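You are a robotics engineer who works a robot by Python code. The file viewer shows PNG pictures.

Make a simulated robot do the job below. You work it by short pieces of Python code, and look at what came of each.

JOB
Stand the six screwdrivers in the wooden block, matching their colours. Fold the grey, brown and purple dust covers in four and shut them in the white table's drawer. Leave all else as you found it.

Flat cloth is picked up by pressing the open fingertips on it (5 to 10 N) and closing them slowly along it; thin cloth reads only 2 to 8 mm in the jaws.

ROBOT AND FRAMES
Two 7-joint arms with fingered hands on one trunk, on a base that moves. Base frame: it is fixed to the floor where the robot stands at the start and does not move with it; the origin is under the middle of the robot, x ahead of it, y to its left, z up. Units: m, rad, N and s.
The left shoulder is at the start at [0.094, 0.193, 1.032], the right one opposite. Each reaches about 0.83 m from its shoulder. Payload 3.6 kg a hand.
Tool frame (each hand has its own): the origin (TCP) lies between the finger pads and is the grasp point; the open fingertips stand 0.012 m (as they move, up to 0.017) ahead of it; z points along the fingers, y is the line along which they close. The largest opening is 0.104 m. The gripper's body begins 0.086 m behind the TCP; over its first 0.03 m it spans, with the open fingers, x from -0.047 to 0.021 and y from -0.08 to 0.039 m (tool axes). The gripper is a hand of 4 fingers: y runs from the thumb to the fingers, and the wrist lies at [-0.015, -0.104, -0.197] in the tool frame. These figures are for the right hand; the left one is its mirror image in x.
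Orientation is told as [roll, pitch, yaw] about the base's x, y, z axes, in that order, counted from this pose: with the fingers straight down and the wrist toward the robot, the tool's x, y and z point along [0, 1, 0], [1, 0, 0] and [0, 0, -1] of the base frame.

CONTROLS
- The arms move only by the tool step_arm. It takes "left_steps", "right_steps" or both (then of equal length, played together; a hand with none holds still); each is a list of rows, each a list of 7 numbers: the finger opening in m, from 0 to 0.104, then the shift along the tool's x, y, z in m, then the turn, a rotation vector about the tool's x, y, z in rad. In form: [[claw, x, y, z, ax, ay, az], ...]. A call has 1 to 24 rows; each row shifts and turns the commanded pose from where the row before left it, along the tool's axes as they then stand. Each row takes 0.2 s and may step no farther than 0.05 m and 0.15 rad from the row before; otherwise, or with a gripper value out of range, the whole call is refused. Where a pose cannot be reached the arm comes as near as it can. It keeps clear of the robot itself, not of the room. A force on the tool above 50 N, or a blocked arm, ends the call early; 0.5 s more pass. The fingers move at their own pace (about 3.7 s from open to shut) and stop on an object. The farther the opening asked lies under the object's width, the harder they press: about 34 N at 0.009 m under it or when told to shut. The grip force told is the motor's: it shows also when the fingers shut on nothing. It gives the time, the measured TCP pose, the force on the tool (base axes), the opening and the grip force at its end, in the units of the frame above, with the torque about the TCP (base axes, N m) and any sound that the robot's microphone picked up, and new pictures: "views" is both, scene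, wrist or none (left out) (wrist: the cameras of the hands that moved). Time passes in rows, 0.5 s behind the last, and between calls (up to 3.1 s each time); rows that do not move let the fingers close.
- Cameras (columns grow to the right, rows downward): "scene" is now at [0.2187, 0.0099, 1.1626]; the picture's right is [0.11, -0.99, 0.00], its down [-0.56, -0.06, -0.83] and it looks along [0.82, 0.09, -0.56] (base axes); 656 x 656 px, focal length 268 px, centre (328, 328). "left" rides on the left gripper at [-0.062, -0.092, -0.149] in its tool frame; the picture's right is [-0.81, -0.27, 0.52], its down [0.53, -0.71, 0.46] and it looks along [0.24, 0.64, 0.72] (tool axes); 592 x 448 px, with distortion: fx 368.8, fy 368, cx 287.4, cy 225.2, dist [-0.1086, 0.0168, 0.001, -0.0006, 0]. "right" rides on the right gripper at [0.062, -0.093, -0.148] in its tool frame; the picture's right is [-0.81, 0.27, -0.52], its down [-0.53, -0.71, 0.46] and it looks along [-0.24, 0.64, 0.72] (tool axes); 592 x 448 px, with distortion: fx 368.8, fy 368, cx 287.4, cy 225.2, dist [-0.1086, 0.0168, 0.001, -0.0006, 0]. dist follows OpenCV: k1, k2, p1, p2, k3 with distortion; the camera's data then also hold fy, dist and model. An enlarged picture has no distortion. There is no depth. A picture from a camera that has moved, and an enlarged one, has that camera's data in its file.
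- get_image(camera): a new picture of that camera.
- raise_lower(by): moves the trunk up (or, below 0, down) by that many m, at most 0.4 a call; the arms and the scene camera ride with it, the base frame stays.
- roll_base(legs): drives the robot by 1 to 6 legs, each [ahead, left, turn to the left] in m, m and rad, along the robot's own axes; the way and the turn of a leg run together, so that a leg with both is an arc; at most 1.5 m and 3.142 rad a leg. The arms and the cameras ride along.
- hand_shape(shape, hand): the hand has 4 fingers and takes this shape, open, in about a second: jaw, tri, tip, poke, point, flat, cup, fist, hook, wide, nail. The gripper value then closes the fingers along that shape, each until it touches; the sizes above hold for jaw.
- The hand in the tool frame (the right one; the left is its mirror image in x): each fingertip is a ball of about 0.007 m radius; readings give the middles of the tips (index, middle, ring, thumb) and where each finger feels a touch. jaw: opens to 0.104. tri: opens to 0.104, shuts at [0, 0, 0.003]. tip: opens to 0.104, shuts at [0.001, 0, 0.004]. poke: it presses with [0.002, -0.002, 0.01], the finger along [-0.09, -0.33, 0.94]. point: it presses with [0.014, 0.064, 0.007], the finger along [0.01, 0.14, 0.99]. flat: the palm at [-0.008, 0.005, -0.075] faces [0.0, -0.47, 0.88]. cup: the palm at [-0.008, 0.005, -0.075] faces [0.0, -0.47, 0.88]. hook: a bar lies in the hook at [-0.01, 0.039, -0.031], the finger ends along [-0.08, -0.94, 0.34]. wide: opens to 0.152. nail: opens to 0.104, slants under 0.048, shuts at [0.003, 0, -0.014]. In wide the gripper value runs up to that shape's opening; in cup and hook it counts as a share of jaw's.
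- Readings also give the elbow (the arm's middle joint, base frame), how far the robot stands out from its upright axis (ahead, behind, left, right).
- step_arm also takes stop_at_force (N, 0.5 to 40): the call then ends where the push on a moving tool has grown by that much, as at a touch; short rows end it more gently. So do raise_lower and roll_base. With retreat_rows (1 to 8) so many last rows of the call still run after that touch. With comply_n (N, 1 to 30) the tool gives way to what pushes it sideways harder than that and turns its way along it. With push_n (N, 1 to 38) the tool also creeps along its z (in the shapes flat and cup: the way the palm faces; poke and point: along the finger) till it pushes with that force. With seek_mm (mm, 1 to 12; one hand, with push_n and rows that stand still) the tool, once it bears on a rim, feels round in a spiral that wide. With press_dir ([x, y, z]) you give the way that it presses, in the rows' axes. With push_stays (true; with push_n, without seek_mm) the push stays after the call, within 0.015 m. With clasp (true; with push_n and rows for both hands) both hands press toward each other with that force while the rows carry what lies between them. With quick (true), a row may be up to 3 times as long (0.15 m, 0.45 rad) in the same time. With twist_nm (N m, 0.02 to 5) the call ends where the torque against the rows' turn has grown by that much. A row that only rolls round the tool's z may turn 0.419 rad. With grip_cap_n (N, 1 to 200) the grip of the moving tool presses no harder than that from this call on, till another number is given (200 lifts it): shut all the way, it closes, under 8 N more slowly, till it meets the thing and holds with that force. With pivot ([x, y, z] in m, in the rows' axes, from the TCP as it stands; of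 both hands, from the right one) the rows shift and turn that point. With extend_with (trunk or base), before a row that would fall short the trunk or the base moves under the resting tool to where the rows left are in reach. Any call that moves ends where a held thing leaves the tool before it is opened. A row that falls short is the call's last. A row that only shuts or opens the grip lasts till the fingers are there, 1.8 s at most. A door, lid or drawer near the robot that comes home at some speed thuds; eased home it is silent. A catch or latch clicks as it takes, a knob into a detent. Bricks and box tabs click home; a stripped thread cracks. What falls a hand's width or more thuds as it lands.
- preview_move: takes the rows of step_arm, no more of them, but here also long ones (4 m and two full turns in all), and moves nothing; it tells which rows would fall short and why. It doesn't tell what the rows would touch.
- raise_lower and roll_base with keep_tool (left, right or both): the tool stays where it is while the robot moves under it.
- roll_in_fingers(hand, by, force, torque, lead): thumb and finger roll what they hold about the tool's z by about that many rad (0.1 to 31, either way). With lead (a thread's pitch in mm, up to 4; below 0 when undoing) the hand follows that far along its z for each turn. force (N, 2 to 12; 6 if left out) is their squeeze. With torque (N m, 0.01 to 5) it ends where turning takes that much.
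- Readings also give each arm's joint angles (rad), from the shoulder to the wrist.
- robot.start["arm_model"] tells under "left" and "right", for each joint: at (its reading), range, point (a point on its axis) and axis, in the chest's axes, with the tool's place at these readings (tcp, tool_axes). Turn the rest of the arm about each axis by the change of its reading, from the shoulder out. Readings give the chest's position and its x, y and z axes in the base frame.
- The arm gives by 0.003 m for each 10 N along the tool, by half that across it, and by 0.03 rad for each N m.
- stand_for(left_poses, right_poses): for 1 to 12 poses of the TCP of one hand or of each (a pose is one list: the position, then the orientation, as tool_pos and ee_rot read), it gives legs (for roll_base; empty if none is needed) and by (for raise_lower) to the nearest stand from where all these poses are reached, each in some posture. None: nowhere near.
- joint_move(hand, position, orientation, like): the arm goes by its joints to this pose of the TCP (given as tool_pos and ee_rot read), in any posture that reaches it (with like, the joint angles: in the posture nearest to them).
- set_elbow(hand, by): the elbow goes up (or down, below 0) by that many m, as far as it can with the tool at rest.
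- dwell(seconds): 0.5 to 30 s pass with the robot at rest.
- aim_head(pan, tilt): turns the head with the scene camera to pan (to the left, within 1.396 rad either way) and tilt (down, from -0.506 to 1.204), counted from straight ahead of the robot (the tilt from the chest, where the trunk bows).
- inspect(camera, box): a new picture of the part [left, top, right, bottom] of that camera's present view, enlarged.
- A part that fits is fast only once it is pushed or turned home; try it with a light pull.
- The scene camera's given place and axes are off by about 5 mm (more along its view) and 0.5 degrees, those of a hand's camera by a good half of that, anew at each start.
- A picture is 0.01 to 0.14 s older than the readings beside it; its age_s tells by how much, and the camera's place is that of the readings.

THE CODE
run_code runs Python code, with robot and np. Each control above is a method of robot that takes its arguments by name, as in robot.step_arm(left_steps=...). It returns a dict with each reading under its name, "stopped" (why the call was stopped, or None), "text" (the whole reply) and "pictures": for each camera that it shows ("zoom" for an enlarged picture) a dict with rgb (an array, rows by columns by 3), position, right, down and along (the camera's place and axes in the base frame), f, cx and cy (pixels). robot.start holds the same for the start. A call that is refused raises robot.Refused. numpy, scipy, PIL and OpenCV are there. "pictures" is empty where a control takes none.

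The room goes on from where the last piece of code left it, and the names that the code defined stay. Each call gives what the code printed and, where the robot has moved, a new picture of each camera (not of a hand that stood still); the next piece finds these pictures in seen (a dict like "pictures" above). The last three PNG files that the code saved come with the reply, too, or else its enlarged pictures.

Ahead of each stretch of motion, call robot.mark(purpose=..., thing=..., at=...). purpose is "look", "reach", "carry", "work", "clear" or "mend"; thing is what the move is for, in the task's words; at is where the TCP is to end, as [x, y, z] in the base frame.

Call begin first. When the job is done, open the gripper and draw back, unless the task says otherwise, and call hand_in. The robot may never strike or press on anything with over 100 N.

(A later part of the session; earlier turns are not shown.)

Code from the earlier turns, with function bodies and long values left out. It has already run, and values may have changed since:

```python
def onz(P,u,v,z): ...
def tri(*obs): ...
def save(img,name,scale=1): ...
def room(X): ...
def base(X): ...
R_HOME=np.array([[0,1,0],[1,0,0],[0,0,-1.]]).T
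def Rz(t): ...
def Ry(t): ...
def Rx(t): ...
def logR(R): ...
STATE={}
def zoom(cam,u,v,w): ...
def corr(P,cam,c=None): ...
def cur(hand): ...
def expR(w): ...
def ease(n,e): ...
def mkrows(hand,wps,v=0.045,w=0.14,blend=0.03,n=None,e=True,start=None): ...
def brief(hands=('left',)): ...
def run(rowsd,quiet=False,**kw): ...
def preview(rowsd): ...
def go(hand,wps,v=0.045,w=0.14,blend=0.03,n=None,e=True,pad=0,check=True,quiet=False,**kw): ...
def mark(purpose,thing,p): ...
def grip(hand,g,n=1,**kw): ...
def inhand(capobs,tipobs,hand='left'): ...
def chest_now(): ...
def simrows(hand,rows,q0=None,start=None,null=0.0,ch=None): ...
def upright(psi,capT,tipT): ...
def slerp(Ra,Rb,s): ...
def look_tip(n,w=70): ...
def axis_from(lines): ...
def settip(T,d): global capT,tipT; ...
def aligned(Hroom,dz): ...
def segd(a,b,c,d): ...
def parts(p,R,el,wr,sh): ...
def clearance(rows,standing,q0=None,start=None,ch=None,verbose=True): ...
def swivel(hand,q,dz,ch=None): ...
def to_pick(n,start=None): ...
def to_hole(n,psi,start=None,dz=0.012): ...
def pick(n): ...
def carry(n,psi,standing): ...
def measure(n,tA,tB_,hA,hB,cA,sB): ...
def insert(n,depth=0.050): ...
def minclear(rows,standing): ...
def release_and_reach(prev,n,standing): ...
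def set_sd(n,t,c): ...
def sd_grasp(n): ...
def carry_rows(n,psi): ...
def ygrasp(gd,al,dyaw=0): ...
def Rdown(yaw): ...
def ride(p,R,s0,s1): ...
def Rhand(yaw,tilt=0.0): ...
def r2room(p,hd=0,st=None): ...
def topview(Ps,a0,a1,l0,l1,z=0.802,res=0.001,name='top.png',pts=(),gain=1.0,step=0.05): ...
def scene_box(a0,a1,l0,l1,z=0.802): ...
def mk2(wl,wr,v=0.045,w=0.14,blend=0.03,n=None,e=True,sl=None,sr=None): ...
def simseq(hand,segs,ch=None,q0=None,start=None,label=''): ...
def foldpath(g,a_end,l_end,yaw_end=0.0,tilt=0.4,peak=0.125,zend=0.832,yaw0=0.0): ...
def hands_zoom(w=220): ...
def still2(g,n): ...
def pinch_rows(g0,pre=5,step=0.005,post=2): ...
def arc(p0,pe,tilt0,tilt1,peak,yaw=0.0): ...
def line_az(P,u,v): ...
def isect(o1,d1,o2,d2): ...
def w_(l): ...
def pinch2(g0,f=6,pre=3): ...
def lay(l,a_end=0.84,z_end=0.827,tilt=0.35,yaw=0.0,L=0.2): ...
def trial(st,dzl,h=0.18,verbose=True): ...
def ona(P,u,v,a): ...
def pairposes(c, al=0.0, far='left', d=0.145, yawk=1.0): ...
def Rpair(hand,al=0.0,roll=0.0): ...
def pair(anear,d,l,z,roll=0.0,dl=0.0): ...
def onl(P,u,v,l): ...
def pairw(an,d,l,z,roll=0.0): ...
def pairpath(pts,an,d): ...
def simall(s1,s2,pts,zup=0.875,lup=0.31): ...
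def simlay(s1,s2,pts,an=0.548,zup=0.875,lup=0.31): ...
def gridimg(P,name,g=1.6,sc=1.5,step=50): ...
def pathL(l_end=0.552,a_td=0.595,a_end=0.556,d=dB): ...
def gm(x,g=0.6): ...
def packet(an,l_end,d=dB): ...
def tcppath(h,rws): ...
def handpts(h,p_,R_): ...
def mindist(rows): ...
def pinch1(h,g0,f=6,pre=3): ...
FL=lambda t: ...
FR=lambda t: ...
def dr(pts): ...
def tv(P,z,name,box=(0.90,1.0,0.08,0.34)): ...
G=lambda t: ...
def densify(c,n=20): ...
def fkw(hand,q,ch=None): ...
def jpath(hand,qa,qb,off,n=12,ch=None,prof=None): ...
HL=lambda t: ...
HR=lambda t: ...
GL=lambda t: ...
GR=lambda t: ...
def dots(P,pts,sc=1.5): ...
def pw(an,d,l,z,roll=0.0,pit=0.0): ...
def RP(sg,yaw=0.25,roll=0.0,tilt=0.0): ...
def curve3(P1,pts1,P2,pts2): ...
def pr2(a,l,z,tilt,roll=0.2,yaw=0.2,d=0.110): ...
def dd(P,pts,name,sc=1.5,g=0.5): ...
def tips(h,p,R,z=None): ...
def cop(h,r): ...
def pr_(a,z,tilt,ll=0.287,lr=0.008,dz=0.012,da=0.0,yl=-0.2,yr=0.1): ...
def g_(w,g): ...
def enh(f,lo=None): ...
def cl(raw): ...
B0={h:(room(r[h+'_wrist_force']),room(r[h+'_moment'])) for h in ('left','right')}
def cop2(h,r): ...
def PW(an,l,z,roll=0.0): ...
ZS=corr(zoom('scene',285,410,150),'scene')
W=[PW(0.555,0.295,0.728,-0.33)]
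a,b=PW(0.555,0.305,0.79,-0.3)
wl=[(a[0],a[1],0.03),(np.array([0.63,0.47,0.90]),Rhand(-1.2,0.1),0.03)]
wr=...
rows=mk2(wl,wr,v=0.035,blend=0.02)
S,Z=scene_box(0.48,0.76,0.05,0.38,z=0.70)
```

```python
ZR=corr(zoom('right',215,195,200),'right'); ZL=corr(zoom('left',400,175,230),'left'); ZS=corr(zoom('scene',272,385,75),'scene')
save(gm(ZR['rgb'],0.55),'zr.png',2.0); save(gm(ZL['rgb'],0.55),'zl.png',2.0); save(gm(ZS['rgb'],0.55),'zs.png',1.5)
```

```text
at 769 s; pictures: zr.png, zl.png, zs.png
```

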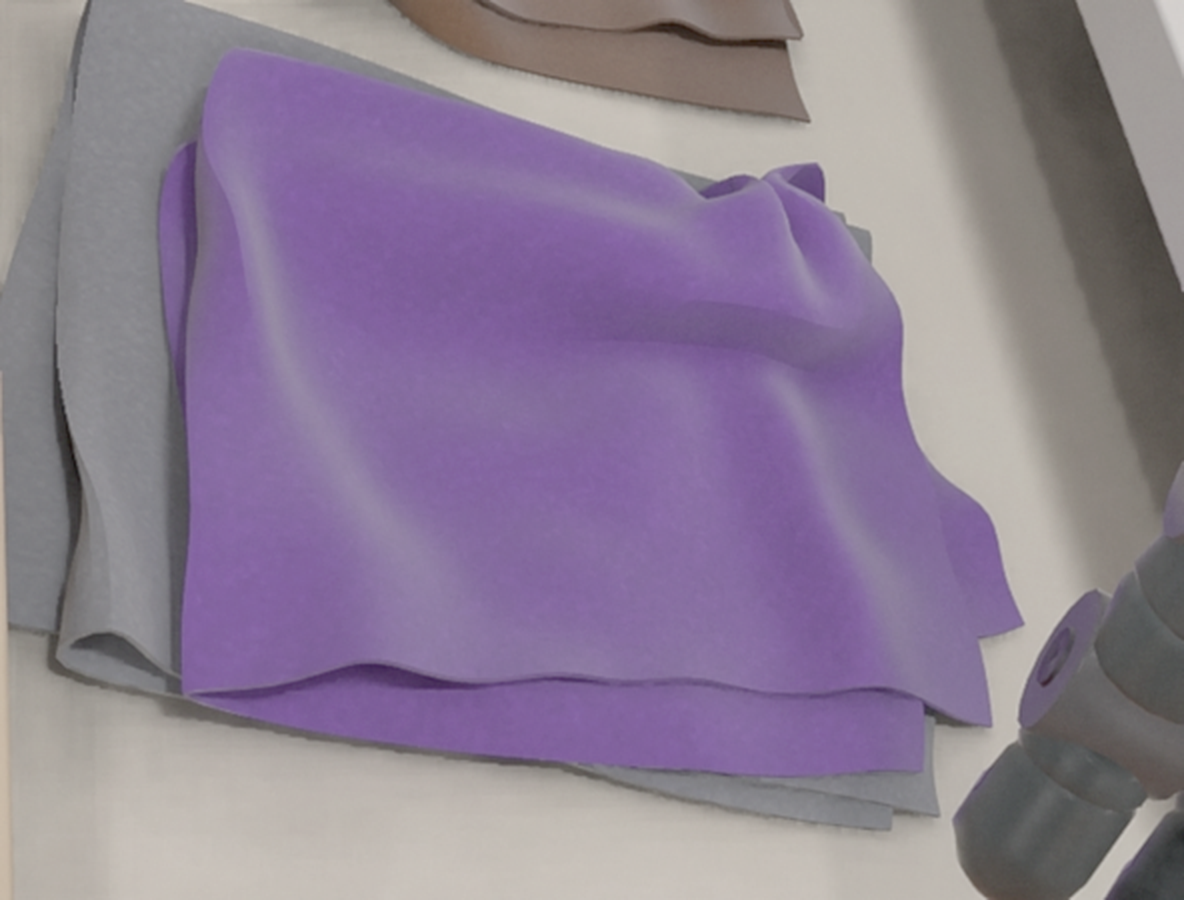

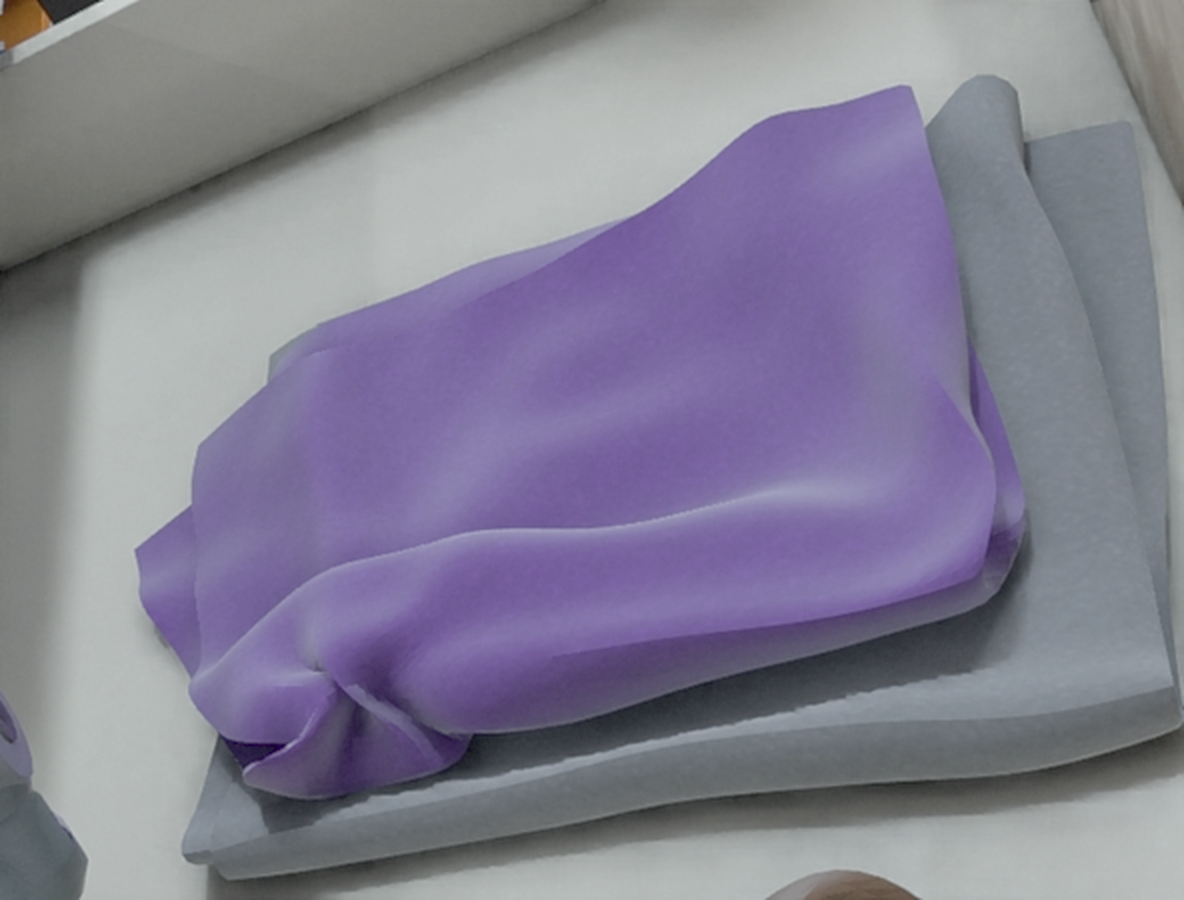

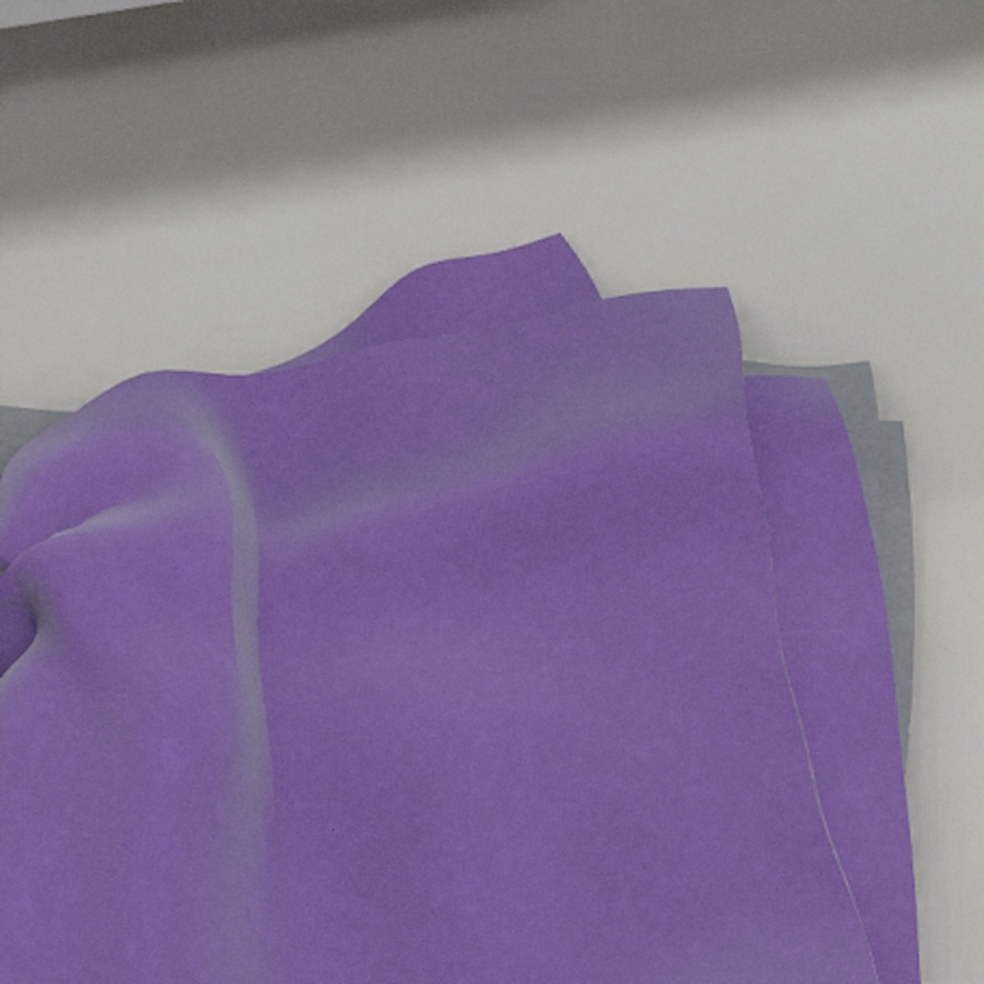

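```python
def T(*o):
    X,e=tri(*o); return room(X).round(3),e
print('low',T((ZS,560/1.5,234/1.5),(ZR,512,312.5),(ZL,68,274.5)))
print('top',T((ZS,727/1.5,288/1.5),(ZR,496,363),(ZL,99.5,223)))
print('2nd',T((ZS,826/1.5,379/1.5),(ZR,461,384.5)))
print('near',T((ZR,92,346),(ZL,455,43.5),(Z,738/1.6,669/1.6)))
print('knot',T((ZR,382,91),(ZL,167,341)))
print('tip',T((ZR,410,82),(ZL,122,386),(Z,226/1.6,284/1.6)))
print('nearleft',T((ZR,116,25),(ZL,490,288),(Z,226/1.6,706/1.6)))
```

```text
low (array([0.749, 0.196, 0.693]), [0.0001, 0.0007, 0.0006])
top (array([0.728, 0.163, 0.693]), [0.0004, 0.0005, 0.0004])
2nd (array([0.697, 0.145, 0.7  ]), [0.0, 0.0])
near (array([0.523, 0.147, 0.708]), [0.0007, 0.0005, 0.0008])
knot (array([0.67 , 0.298, 0.733]), [0.0013, 0.0013])
tip (array([0.693, 0.314, 0.729]), [0.0012, 0.0004, 0.0013])
nearleft (array([0.539, 0.309, 0.723]), [0.0012, 0.001, 0.0008])
at 769 s; pictures: none, as the robot has not moved
```

```python
ZR=corr(zoom('right',195,75,170),'right'); ZL=corr(zoom('left',440,350,260),'left'); ZS=corr(zoom('scene',160,430,125),'scene')
save(gm(ZR['rgb'],0.55),'zr.png',1.7); save(gm(ZL['rgb'],0.55),'zl.png',1.7); save(gm(ZS['rgb'],0.5),'zs.png',1.6)
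```

```text
at 769 s; pictures: zr.png, zl.png, zs.png
```

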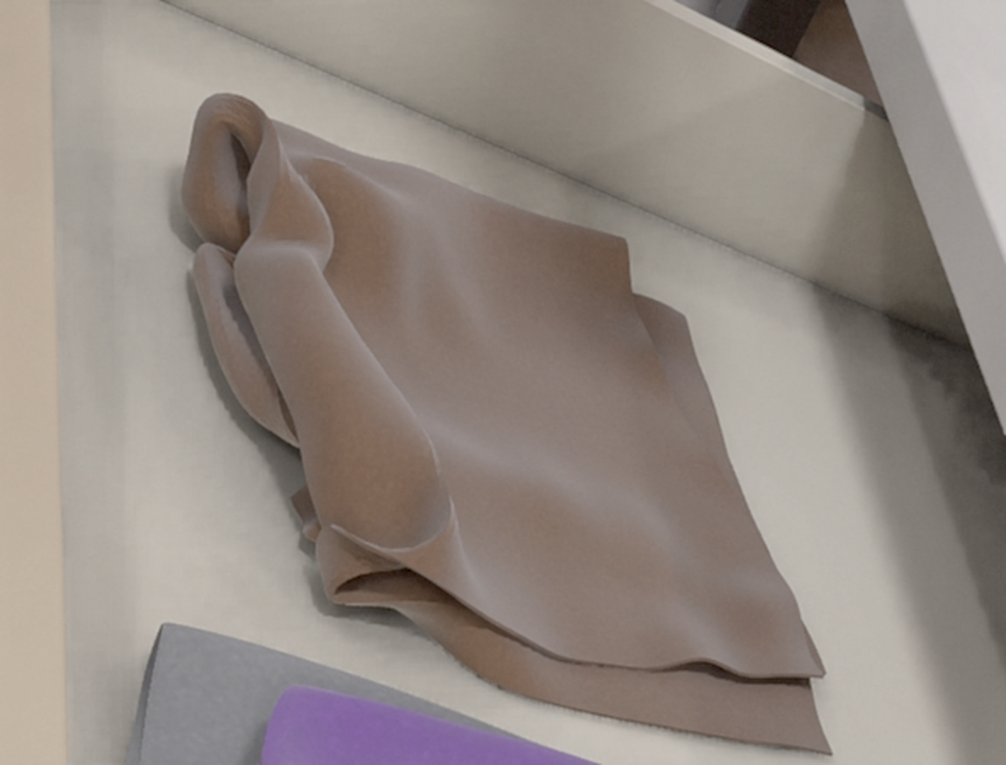

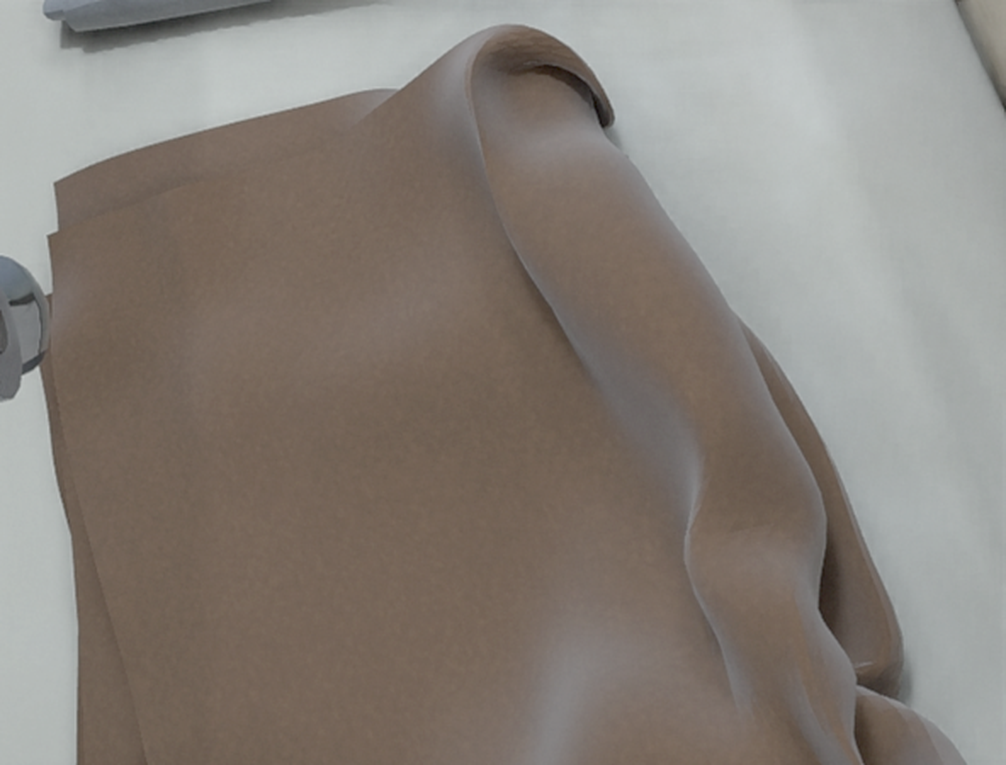

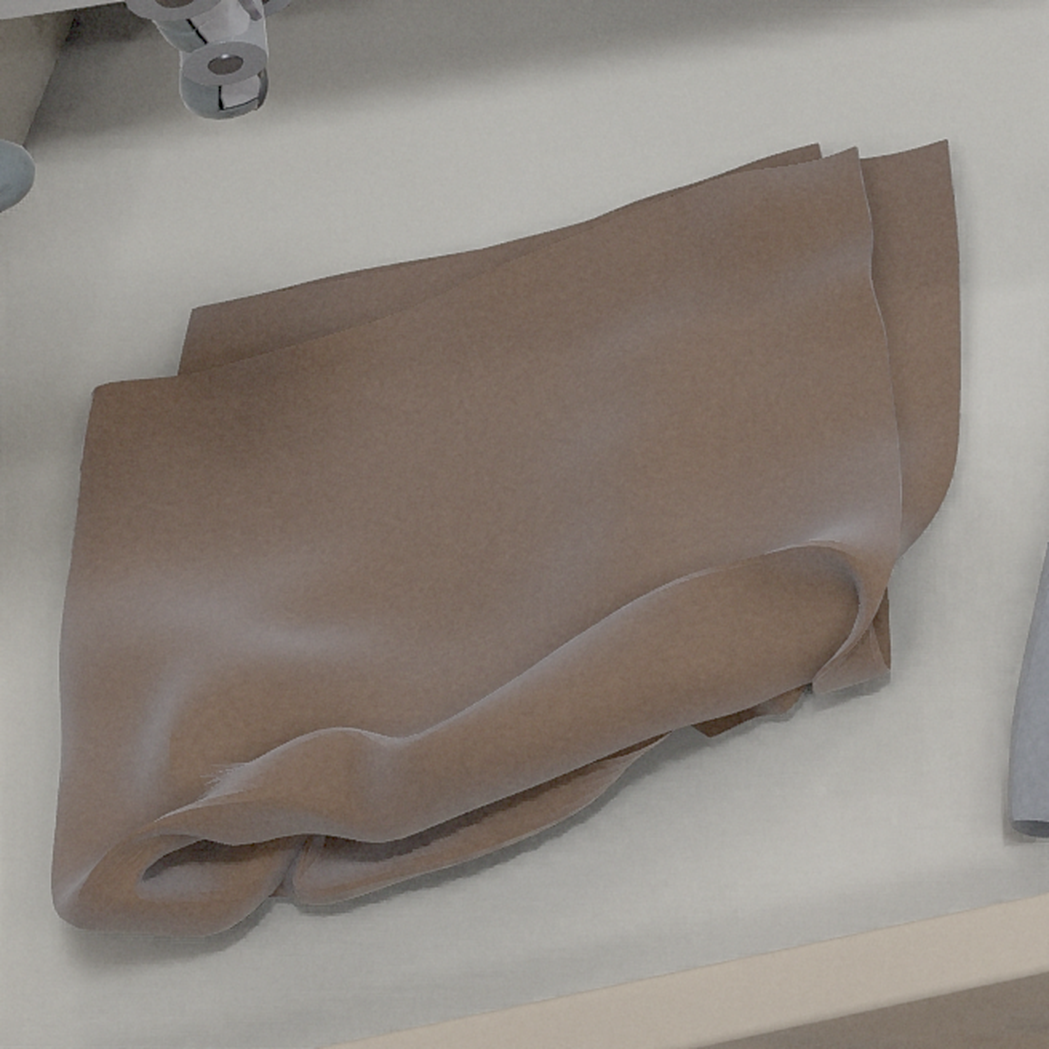

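```python
def twotip(h,pth,pix,rho):
    # contact points (surface) for thumb and index -> TCP pose and opening
    s=1 if h=='right' else -1
    th=np.array(pth)+[0,0,0.009]; ix=np.array(pix)+[0,0,0.007]
    D=np.linalg.norm(ix-th); g=np.sqrt(D*D-0.0063**2)-0.0152
    a=np.array([0,-(g/2+0.0082),0.0017]); b=np.array([0.006*s,g/2+0.007,0.0039])
    from scipy.optimize import least_squares
    f=lambda x:Rz(x[0])@Ry(-x[1])@Rx(rho)@R_HOME
    y0=np.arctan2((ix-th)[1],(ix-th)[0])
    x=least_squares(lambda x:f(x)@(b-a)-(ix-th),[y0,0]).x; R=f(x)
    return th-R@a,R,g,x
def body(h,p,R,g):
    s=1 if h=='right' else -1
    L=[[-0.04*s,g/2+0.02,-0.02],[-0.045*s,g/2*0.6+0.042,-0.05],[-0.047*s,0.039,-0.086],[-0.047*s,-0.05,-0.10],[0,-0.08,-0.086],[0,-(g/2*0.6+0.05),-0.045],[0.062*s,-0.092,-0.149],[-0.015*s,-0.104,-0.197]]
    return (p+np.array(L)@R.T).round(3)
A=(0.685,0.153,0.701); P0=(0.739,0.212,0.694); P1=(0.734,0.181,0.694)
for h,rho in (('left',0.5),('left',0.65),('right',-0.7),('right',-0.85)):
    w=[twotip(h,*((P,A) if h=='left' else (A,P)),rho) for P in (P0,P1)]
    print(h,rho,[(x[0].round(3),round(x[2],3),x[3].round(2)) for x in w])
    for x in w: print(body(h,*x[:3])[:,[0,2]].tolist())
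    simseq(h,[[(w[0][0]+[-0.04,0,0.07],w[0][1]),(w[0][0],w[0][1])],[(w[1][0],w[1][1])]])
```

```text
left 0.5 [(array([0.713, 0.182, 0.709]), np.float64(0.065), array([-2.26,  0.12])), (array([0.71 , 0.166, 0.709]), np.float64(0.041), array([-2.55,  0.17]))]
[[0.702, 0.752], [0.691, 0.782], [0.696, 0.811], [0.748, 0.813], [0.737, 0.775], [0.743, 0.74], [0.682, 0.798], [0.73, 0.875]]
[[0.697, 0.753], [0.684, 0.783], [0.693, 0.813], [0.763, 0.809], [0.763, 0.77], [0.755, 0.738], [0.729, 0.793], [0.776, 0.869]]
 left [0.71 0.18 0.71] [ 1.1   0.38 -0.74  0.74  1.71 -1.22 -2.41] m 0.59 e 0.000 elb [0.48 0.4  1.  ] l[0.40 0.65] zmin 0.99 wr [0.73 0.33 0.88]
 left [0.71 0.17 0.71] [ 1.38  0.12 -0.8   0.07  1.7  -1.51 -2.85] m 0.04 e 0.022 elb [0.52 0.31 1.05] l[0.31 0.37] zmin 1.01 wr [0.76 0.31 0.88]
left 0.65 [(array([0.712, 0.182, 0.71 ]), np.float64(0.065), array([-2.27,  0.13])), (array([0.71 , 0.166, 0.71 ]), np.float64(0.041), array([-2.56,  0.18]))]
[[0.698, 0.756], [0.683, 0.784], [0.684, 0.811], [0.736, 0.81], [0.729, 0.767], [0.739, 0.736], [0.671, 0.778], [0.71, 0.861]]
[[0.694, 0.756], [0.679, 0.785], [0.685, 0.812], [0.755, 0.807], [0.758, 0.762], [0.752, 0.733], [0.722, 0.772], [0.762, 0.854]]
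 left [0.71 0.18 0.71] [ 1.02  0.42 -0.69  0.82  1.8  -1.15 -2.55] m 0.45 e 0.000 elb [0.46 0.42 0.98] l[0.42 0.65] zmin 0.98 wr [0.71 0.35 0.86]
 left [0.71 0.17 0.71] [ 1.35  0.14 -0.76  0.03  1.78 -1.51 -3.  ] m 0.00 e 0.020 elb [0.52 0.32 1.04] l[0.32 0.39] zmin 1.00 wr [0.75 0.33 0.86]
right -0.7 [(array([0.713, 0.183, 0.71 ]), np.float64(0.065), array([ 0.79, -0.04])), (array([0.71 , 0.167, 0.71 ]), np.float64(0.042), array([ 0.46, -0.06]))]
[[0.764, 0.748], [0.76, 0.774], [0.729, 0.804], [0.661, 0.818], [0.619, 0.779], [0.644, 0.747], [0.549, 0.787], [0.563, 0.874]]
[[0.757, 0.748], [0.764, 0.773], [0.742, 0.803], [0.659, 0.819], [0.618, 0.78], [0.644, 0.748], [0.568, 0.789], [0.575, 0.876]]
 right [0.71 0.18 0.71] [ 1.14 -0.09 -1.48  0.98 -0.17 -0.87  0.41] m 0.29 e 0.000 elb [ 0.39 -0.01  0.98] l[-0.31 -0.01] zmin 0.98 wr [0.56 0.19 0.87]
 right [0.71 0.17 0.71] [ 1.13 -0.25 -1.4   0.77 -0.24 -1.06  0.58] m 0.15 e 0.000 elb [0.39 0.03 0.99] l[-0.00 0.03] zmin 0.98 wr [0.57 0.23 0.88]
right -0.85 [(array([0.712, 0.183, 0.71 ]), np.float64(0.065), array([ 0.8 , -0.04])), (array([0.71 , 0.167, 0.71 ]), np.float64(0.042), array([ 0.48, -0.05]))]
[[0.758, 0.751], [0.751, 0.774], [0.718, 0.8], [0.649, 0.813], [0.612, 0.769], [0.641, 0.742], [0.54, 0.765], [0.545, 0.855]]
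[[0.754, 0.751], [0.758, 0.773], [0.734, 0.799], [0.65, 0.813], [0.612, 0.771], [0.641, 0.743], [0.561, 0.766], [0.561, 0.856]]
 right [0.71 0.18 0.71] [ 1.11 -0.13 -1.53  0.93 -0.37 -0.9   0.48] m 0.27 e 0.000 elb [ 0.39 -0.    0.98] l[-0.31 -0.00] zmin 0.97 wr [0.54 0.21 0.85]
 right [0.71 0.17 0.71] [ 1.1  -0.33 -1.45  0.62 -0.39 -1.06  0.63] m 0.07 e 0.000 elb [0.39 0.06 0.99] l[0.02 0.06] zmin 0.98 wr [0.56 0.25 0.86]
at 769 s; pictures: none, as the robot has not moved
```

```python
A=(0.689,0.151,0.701); P0=(0.740,0.211,0.694); P1=(0.729,0.186,0.694)
w0=twotip('left',P0,A,0.6); w1=twotip('left',P1,A,0.6); print(w0[0],w0[2],w0[3],w1[0],w1[2],w1[3])
print(body('left',*w0[:3]).tolist()); print(body('left',*w1[:3]).tolist())
g0=float(w0[2])
wl=[(np.array([0.65,0.27,0.83]),Rz(0.25)@w0[1],g0),(w0[0]+[-0.02,0.004,0.04],w0[1],g0),(w0[0]+[-0.006,0.0,0.016],w0[1],g0)]
simseq('left',[wl,[(w0[0],w0[1])],[(w1[0],w1[1])]])
mark('mend','purple dust cover',wl[-1][0])
r=go('left',wl,v=0.035,w=0.13,blend=0.02)
ZS=corr(zoom('scene',255,365,130),'scene'); save(gm(ZS['rgb'],0.6),'zs.png',1.5)
ZR=corr(zoom('right',260,170,220),'right'); save(gm(ZR['rgb'],0.6),'zr.png',1.8)
```

```text
[0.7152 0.1804 0.7095] 0.06345309911249526 [-2.2282  0.1295] [0.7098 0.168  0.7095] 0.0378123570500313 [-2.3529  0.1919]
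[[0.704, 0.131, 0.755], [0.69, 0.134, 0.784], [0.691, 0.166, 0.811], [0.74, 0.242, 0.811], [0.731, 0.28, 0.77], [0.74, 0.254, 0.737], [0.671, 0.344, 0.785], [0.713, 0.34, 0.866]]
[[0.703, 0.131, 0.755], [0.688, 0.134, 0.785], [0.689, 0.161, 0.813], [0.746, 0.23, 0.807], [0.74, 0.268, 0.764], [0.739, 0.234, 0.734], [0.689, 0.339, 0.778], [0.735, 0.333, 0.858]]
 left [0.71 0.18 0.73] [ 1.01  0.48 -0.74  0.96  1.78 -1.11 -2.38] m 0.56 e 0.000 elb [0.46 0.44 0.99] l[0.44 0.65] zmin 0.99 wr [0.71 0.34 0.88]
 left [0.72 0.18 0.71] [ 1.04  0.42 -0.73  0.82  1.79 -1.12 -2.47] m 0.54 e 0.000 elb [0.46 0.42 0.99] l[0.42 0.42] zmin 0.99 wr [0.71 0.34 0.87]
 left [0.71 0.17 0.71] [ 1.16  0.31 -0.74  0.51  1.83 -1.3  -2.66] m 0.34 e 0.000 elb [0.49 0.38 1.  ] l[0.38 0.38] zmin 1.00 wr [0.73 0.33 0.86]
left p [0.7118 0.1806 0.7264] rpy [ 0.604 -0.131 -2.225] F [ 0.1  0.7 -0.4] w 0.0624 gf 0.0 q [1.012, 0.471, -0.733, 0.946, 1.785, -1.108, -2.386] elb [0.46 0.43 0.99]
at 772 s; pictures: scene, left, zs.png, zr.png
```

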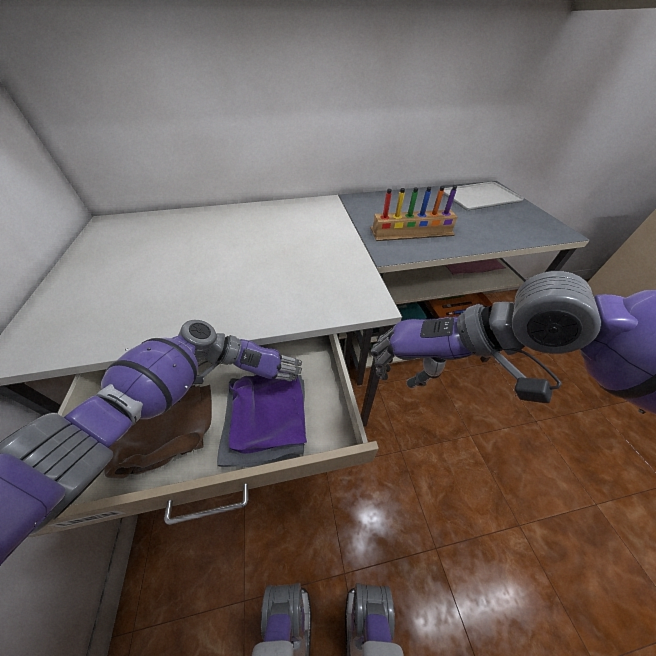

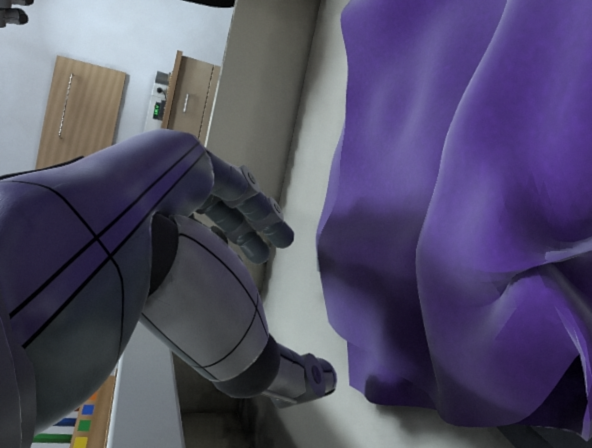

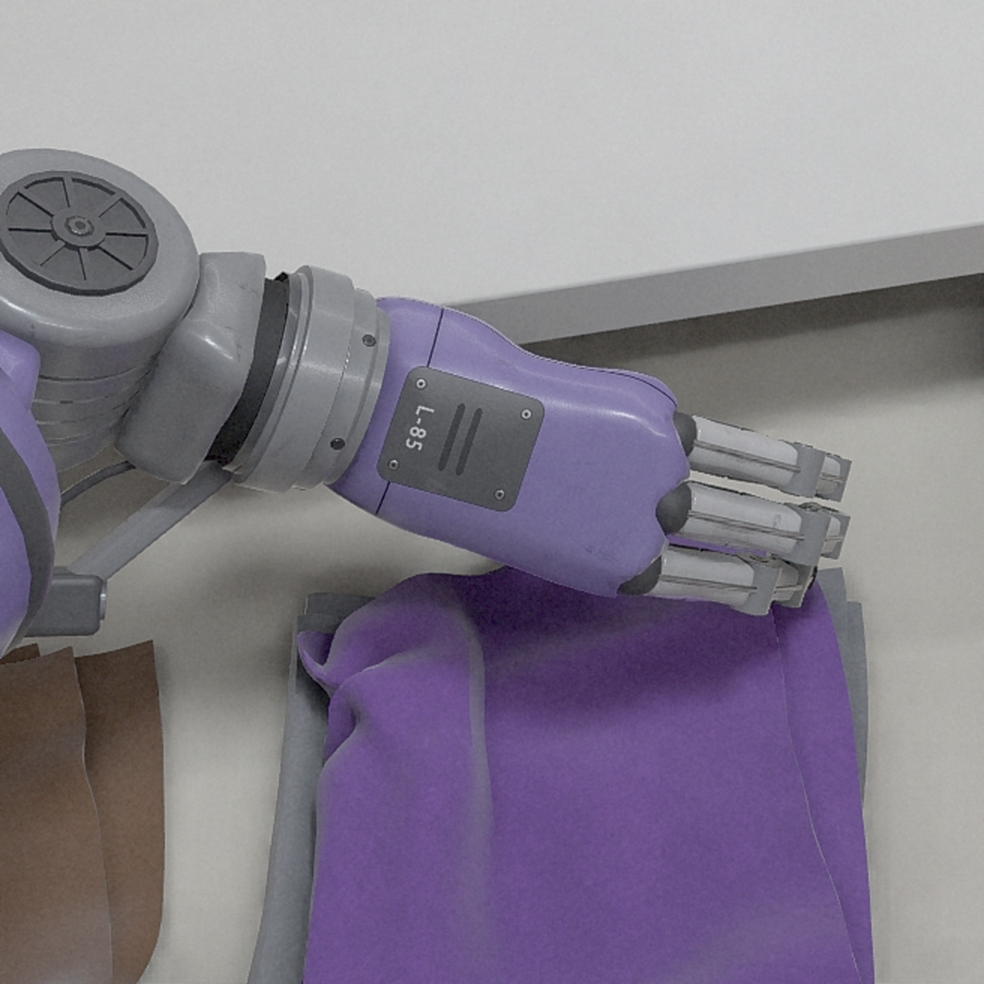

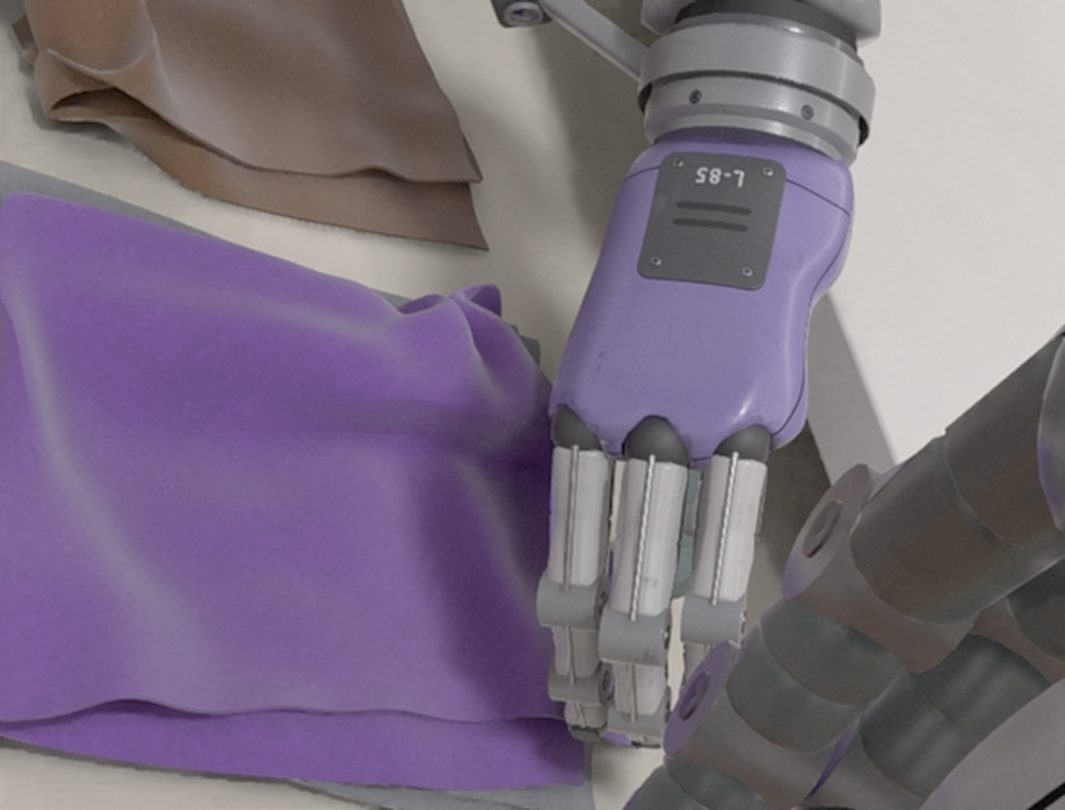

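```python
ZL=corr(zoom('left',340,330,260),'left')
save(dots(ZL,np.array([base(list(P0)),base(list(A)),base(list(P1))]),1.6),'d.png',1.0)
B0['left']=(room(STATE['left_wrist_force']),room(STATE['left_moment']))
r=go('left',[(w0[0]+[0,0,0.006],w0[1],g0),(w0[0]-[0,0,0.003],w0[1],g0)],v=0.004,blend=0.003,e=False,check=False,stop_at_force=3)
F=room(r['left_wrist_force'])-B0['left'][0]; M=room(r['left_moment'])-B0['left'][1]; print(F,M,'cop a,l',cur('left')[0][:2]+np.array([-M[1],M[0]])/max(F[2],0.1))
ZL=corr(zoom('left',320,320,260),'left'); save(gm(ZL['rgb'],0.55),'zl.png',1.6)
```

```text
left p [0.7149 0.1803 0.7069] rpy [ 0.604 -0.129 -2.223] F [-0.3  1.2  1. ] w 0.062 gf 0.1 q [1.031, 0.415, -0.723, 0.81, 1.789, -1.119, -2.478] elb [0.46 0.42 0.99]
[-0.4044  0.4863  1.4   ] [ 0.0352 -0.0077  0.    ] cop a,l [0.7204 0.2054]
at 773 s; pictures: scene, left, d.png, zl.png
```

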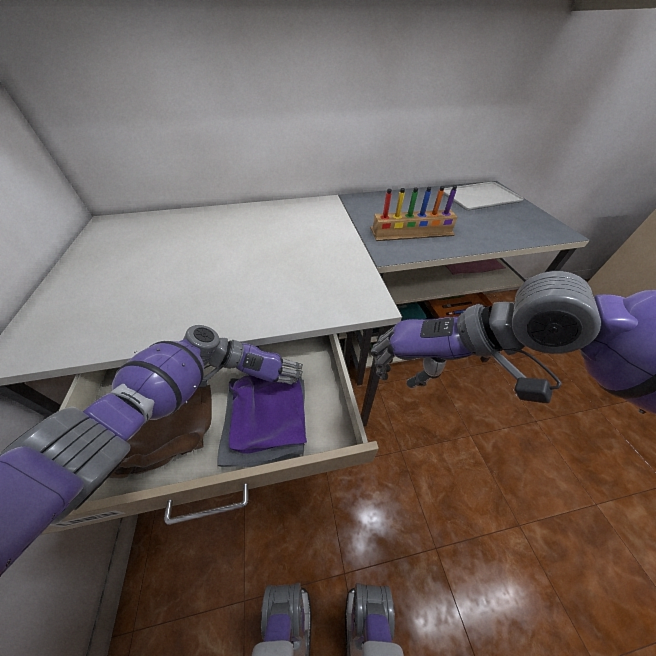

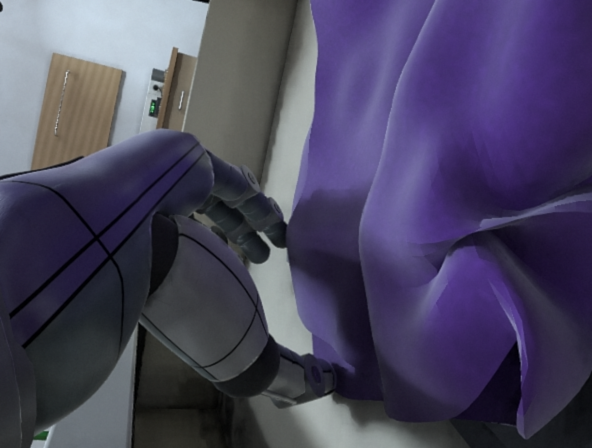

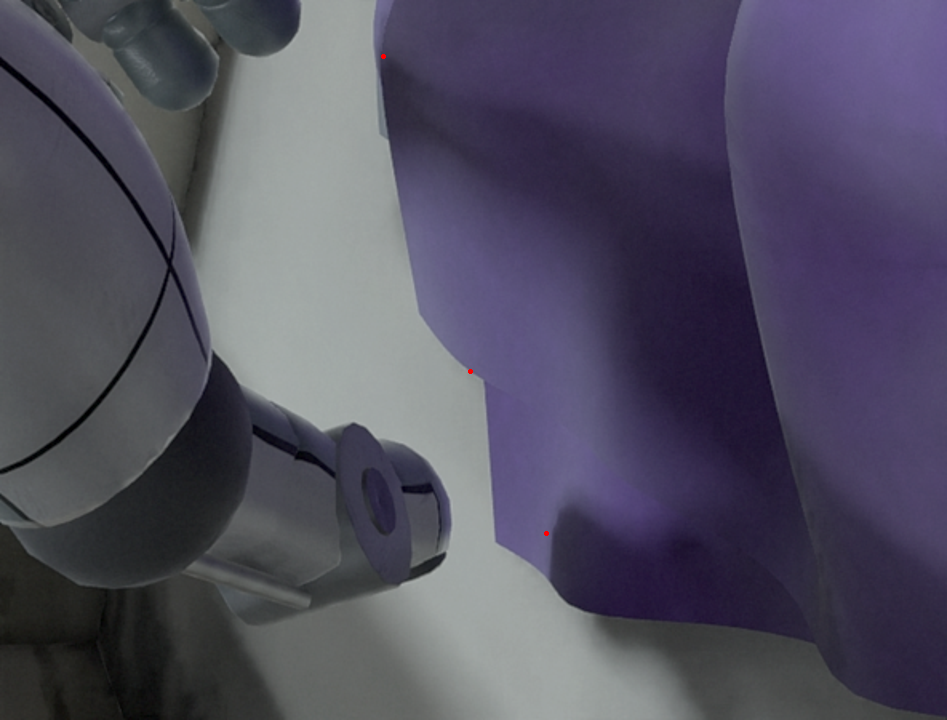

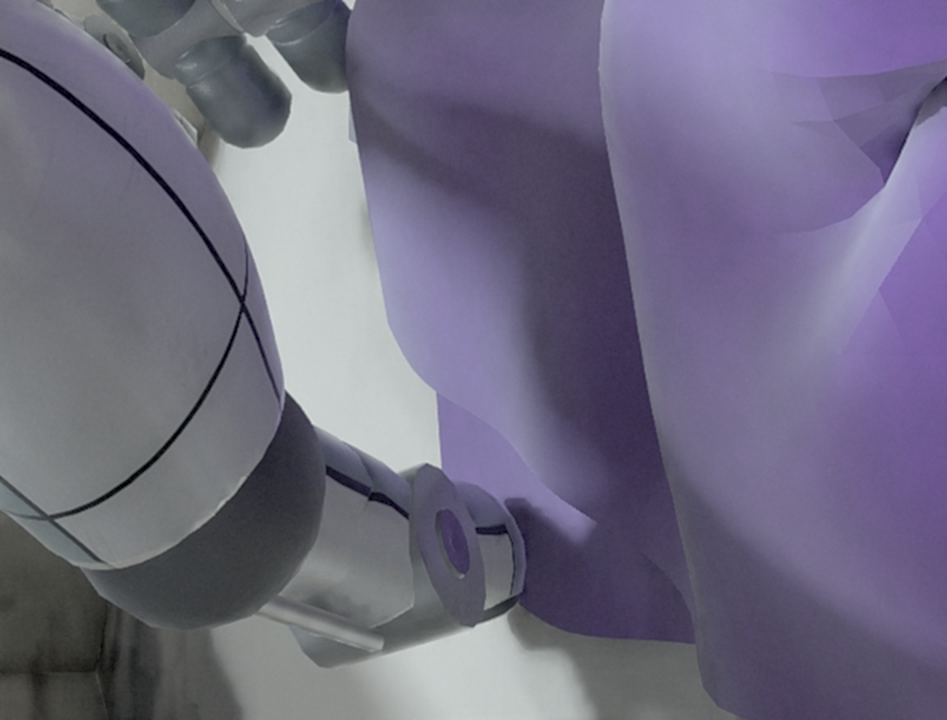

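```python
p,R=cur('left'); Rn=Rz(w0[3][0])@Ry(-(w0[3][1]-0.03))@Rx(0.6)@R_HOME; rv=logR(R.T@Rn)
dn=(R.T@np.array([0,0,-1.0])).tolist()
r=run({'left':[[g0,0,0,0]+rv.tolist()]+[[g0,0,0,0,0,0,0]]*2},push_n=4,press_dir=dn)
def copL(r):
    F=room(r['left_wrist_force'])-B0['left'][0]; M=room(r['left_moment'])-B0['left'][1]; h=-0.01
    return F.round(1),M.round(3),(cur('left')[0][:2]+np.array([-(M[1]-h*F[0]),M[0]+h*F[1]])/max(F[2],0.1)).round(3)
print(copL(r),STATE['left_fingertips'])
```

```text
left p [0.715  0.1808 0.705 ] rpy [ 0.597 -0.093 -2.236] F [-1.2  1.6  4.6] w 0.0636 gf 0.2 q [1.035, 0.419, -0.74, 0.829, 1.759, -1.103, -2.463] elb [0.46 0.42 0.99]
(array([-1.3,  0.9,  5. ]), array([0.032, 0.002, 0.   ]), array([0.717, 0.185])) [[-0.006, 0.0386, 0.0045], [0.0106, 0.0391, 0.004], [0.0278, 0.0393, -0.0002], [0.001, -0.0391, 0.0025]]
at 774 s; pictures: scene
```

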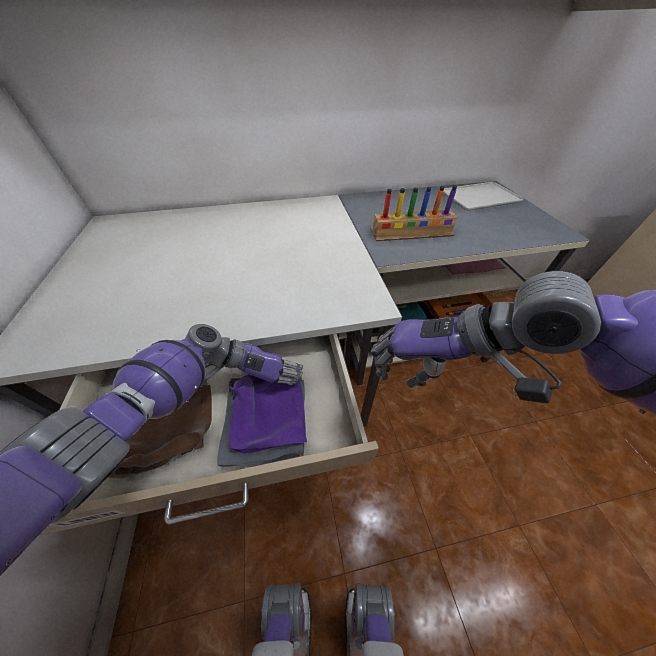

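```python
A2=(0.689,0.151,0.6983); P1=(0.731,0.184,0.694)
ws=[twotip('left',np.array(P0)+(np.array(P1)-P0)*t,A2,0.6) for t in np.linspace(0,1,7)]
print(ws[0][3],ws[-1][3],ws[-1][2])
rw=[[float(b[2])]+(a[1].T@(b[0]-a[0])).tolist()+logR(a[1].T@b[1]).tolist() for a,b in zip(ws[:-1],ws[1:])]
mark('mend','purple dust cover',ws[-1][0]-[0,0,0.003])
r=run({'left':rw},push_n=3.5,press_dir=dn); print(copL(r))
ZL=corr(zoom('left',320,300,260),'left'); save(gm(ZL['rgb'],0.55),'zl.png',1.6)
ZR=corr(zoom('right',230,190,200),'right'); save(gm(ZR['rgb'],0.6),'zr.png',1.8)
```

```text
[-2.2282  0.0954] [-2.4061  0.1408] 0.03789048879036624
left p [0.7105 0.1669 0.7049] rpy [ 0.597 -0.143 -2.412] F [0.1 0.3 4.5] w 0.0378 gf 0.1 q [1.213, 0.253, -0.75, 0.391, 1.784, -1.332, -2.749] elb [0.5  0.36 1.01]
(array([ 0.1, -0.4,  4.9]), array([ 0.  ,  0.  , -0.02]), array([0.71 , 0.168]))
at 776 s; pictures: scene, left, zl.png, zr.png
```

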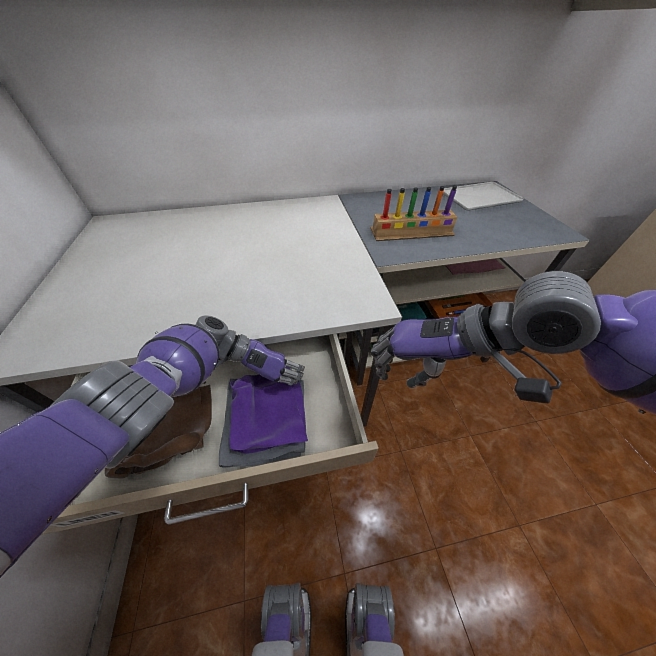

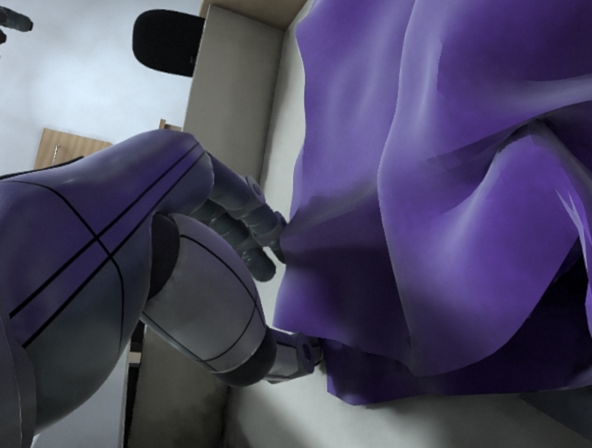

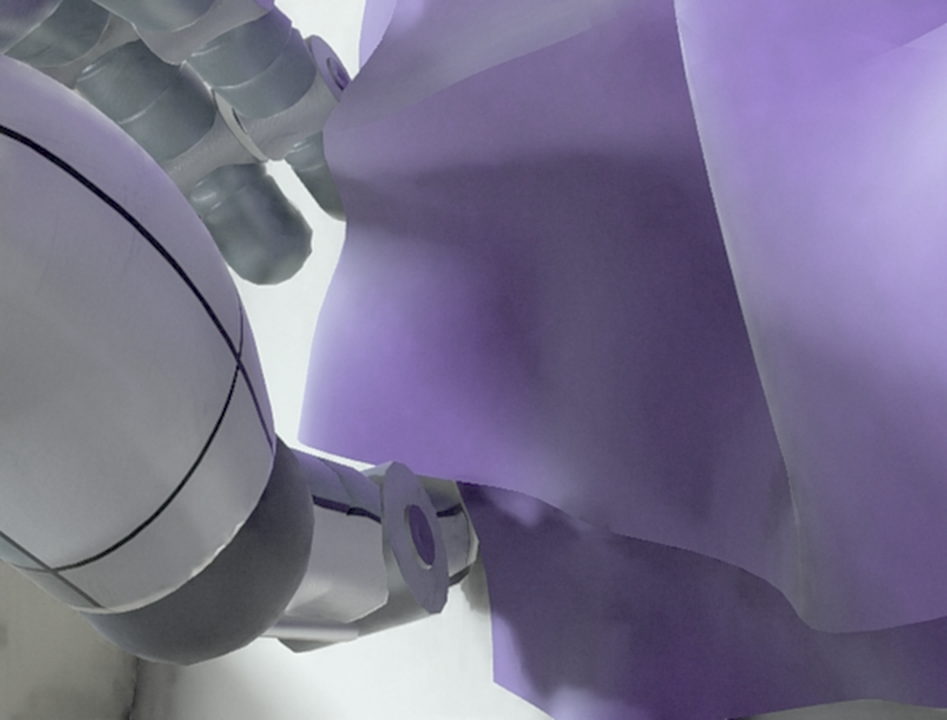

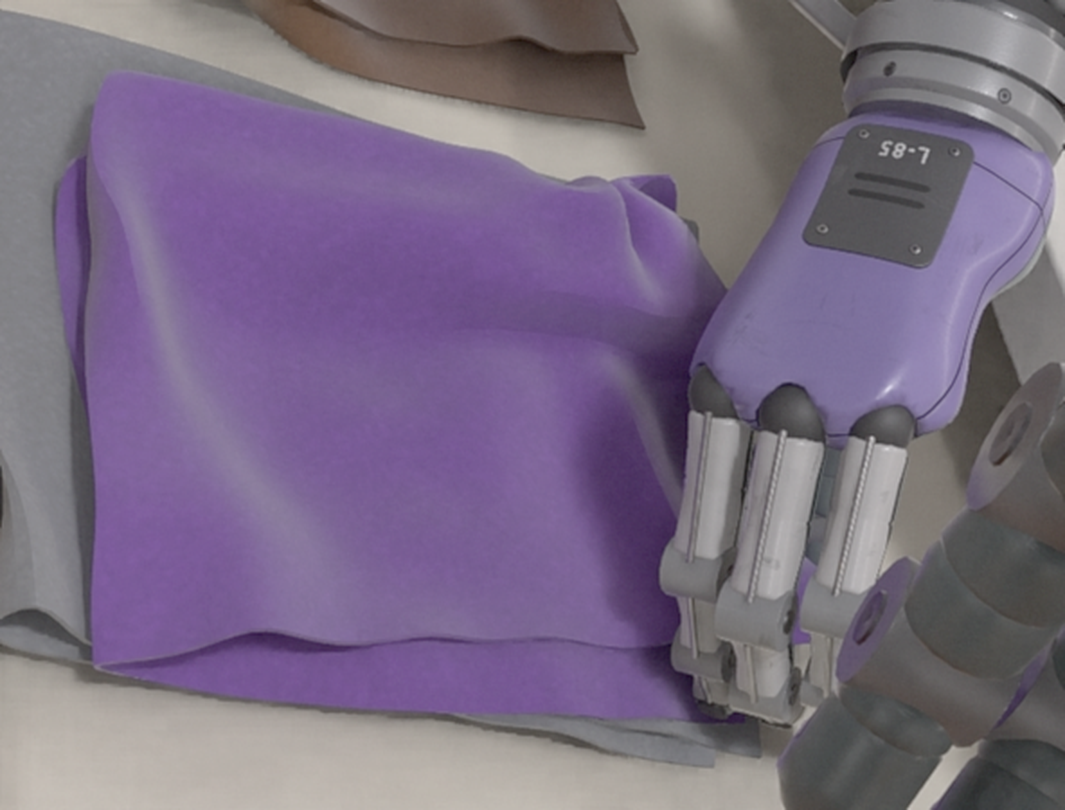

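```python
print(room(onz(ZL,495/1.6,682/1.6,0.693)).round(3), room(onz(ZL,478/1.6,545/1.6,0.693)).round(3))
p,R=cur('left'); print((p+np.array(STATE['left_fingertips'])@R.T).round(3))
ZL=corr(zoom('left',400,350,200),'left'); save(gm(ZL['rgb'],0.45),'zl.png',1.8)
```

```text
[0.746 0.196 0.693] [0.732 0.188 0.693]
[[0.687 0.15  0.702]
 [0.699 0.141 0.711]
 [0.708 0.133 0.724]
 [0.732 0.181 0.7  ]]
at 776 s; pictures: zl.png
```

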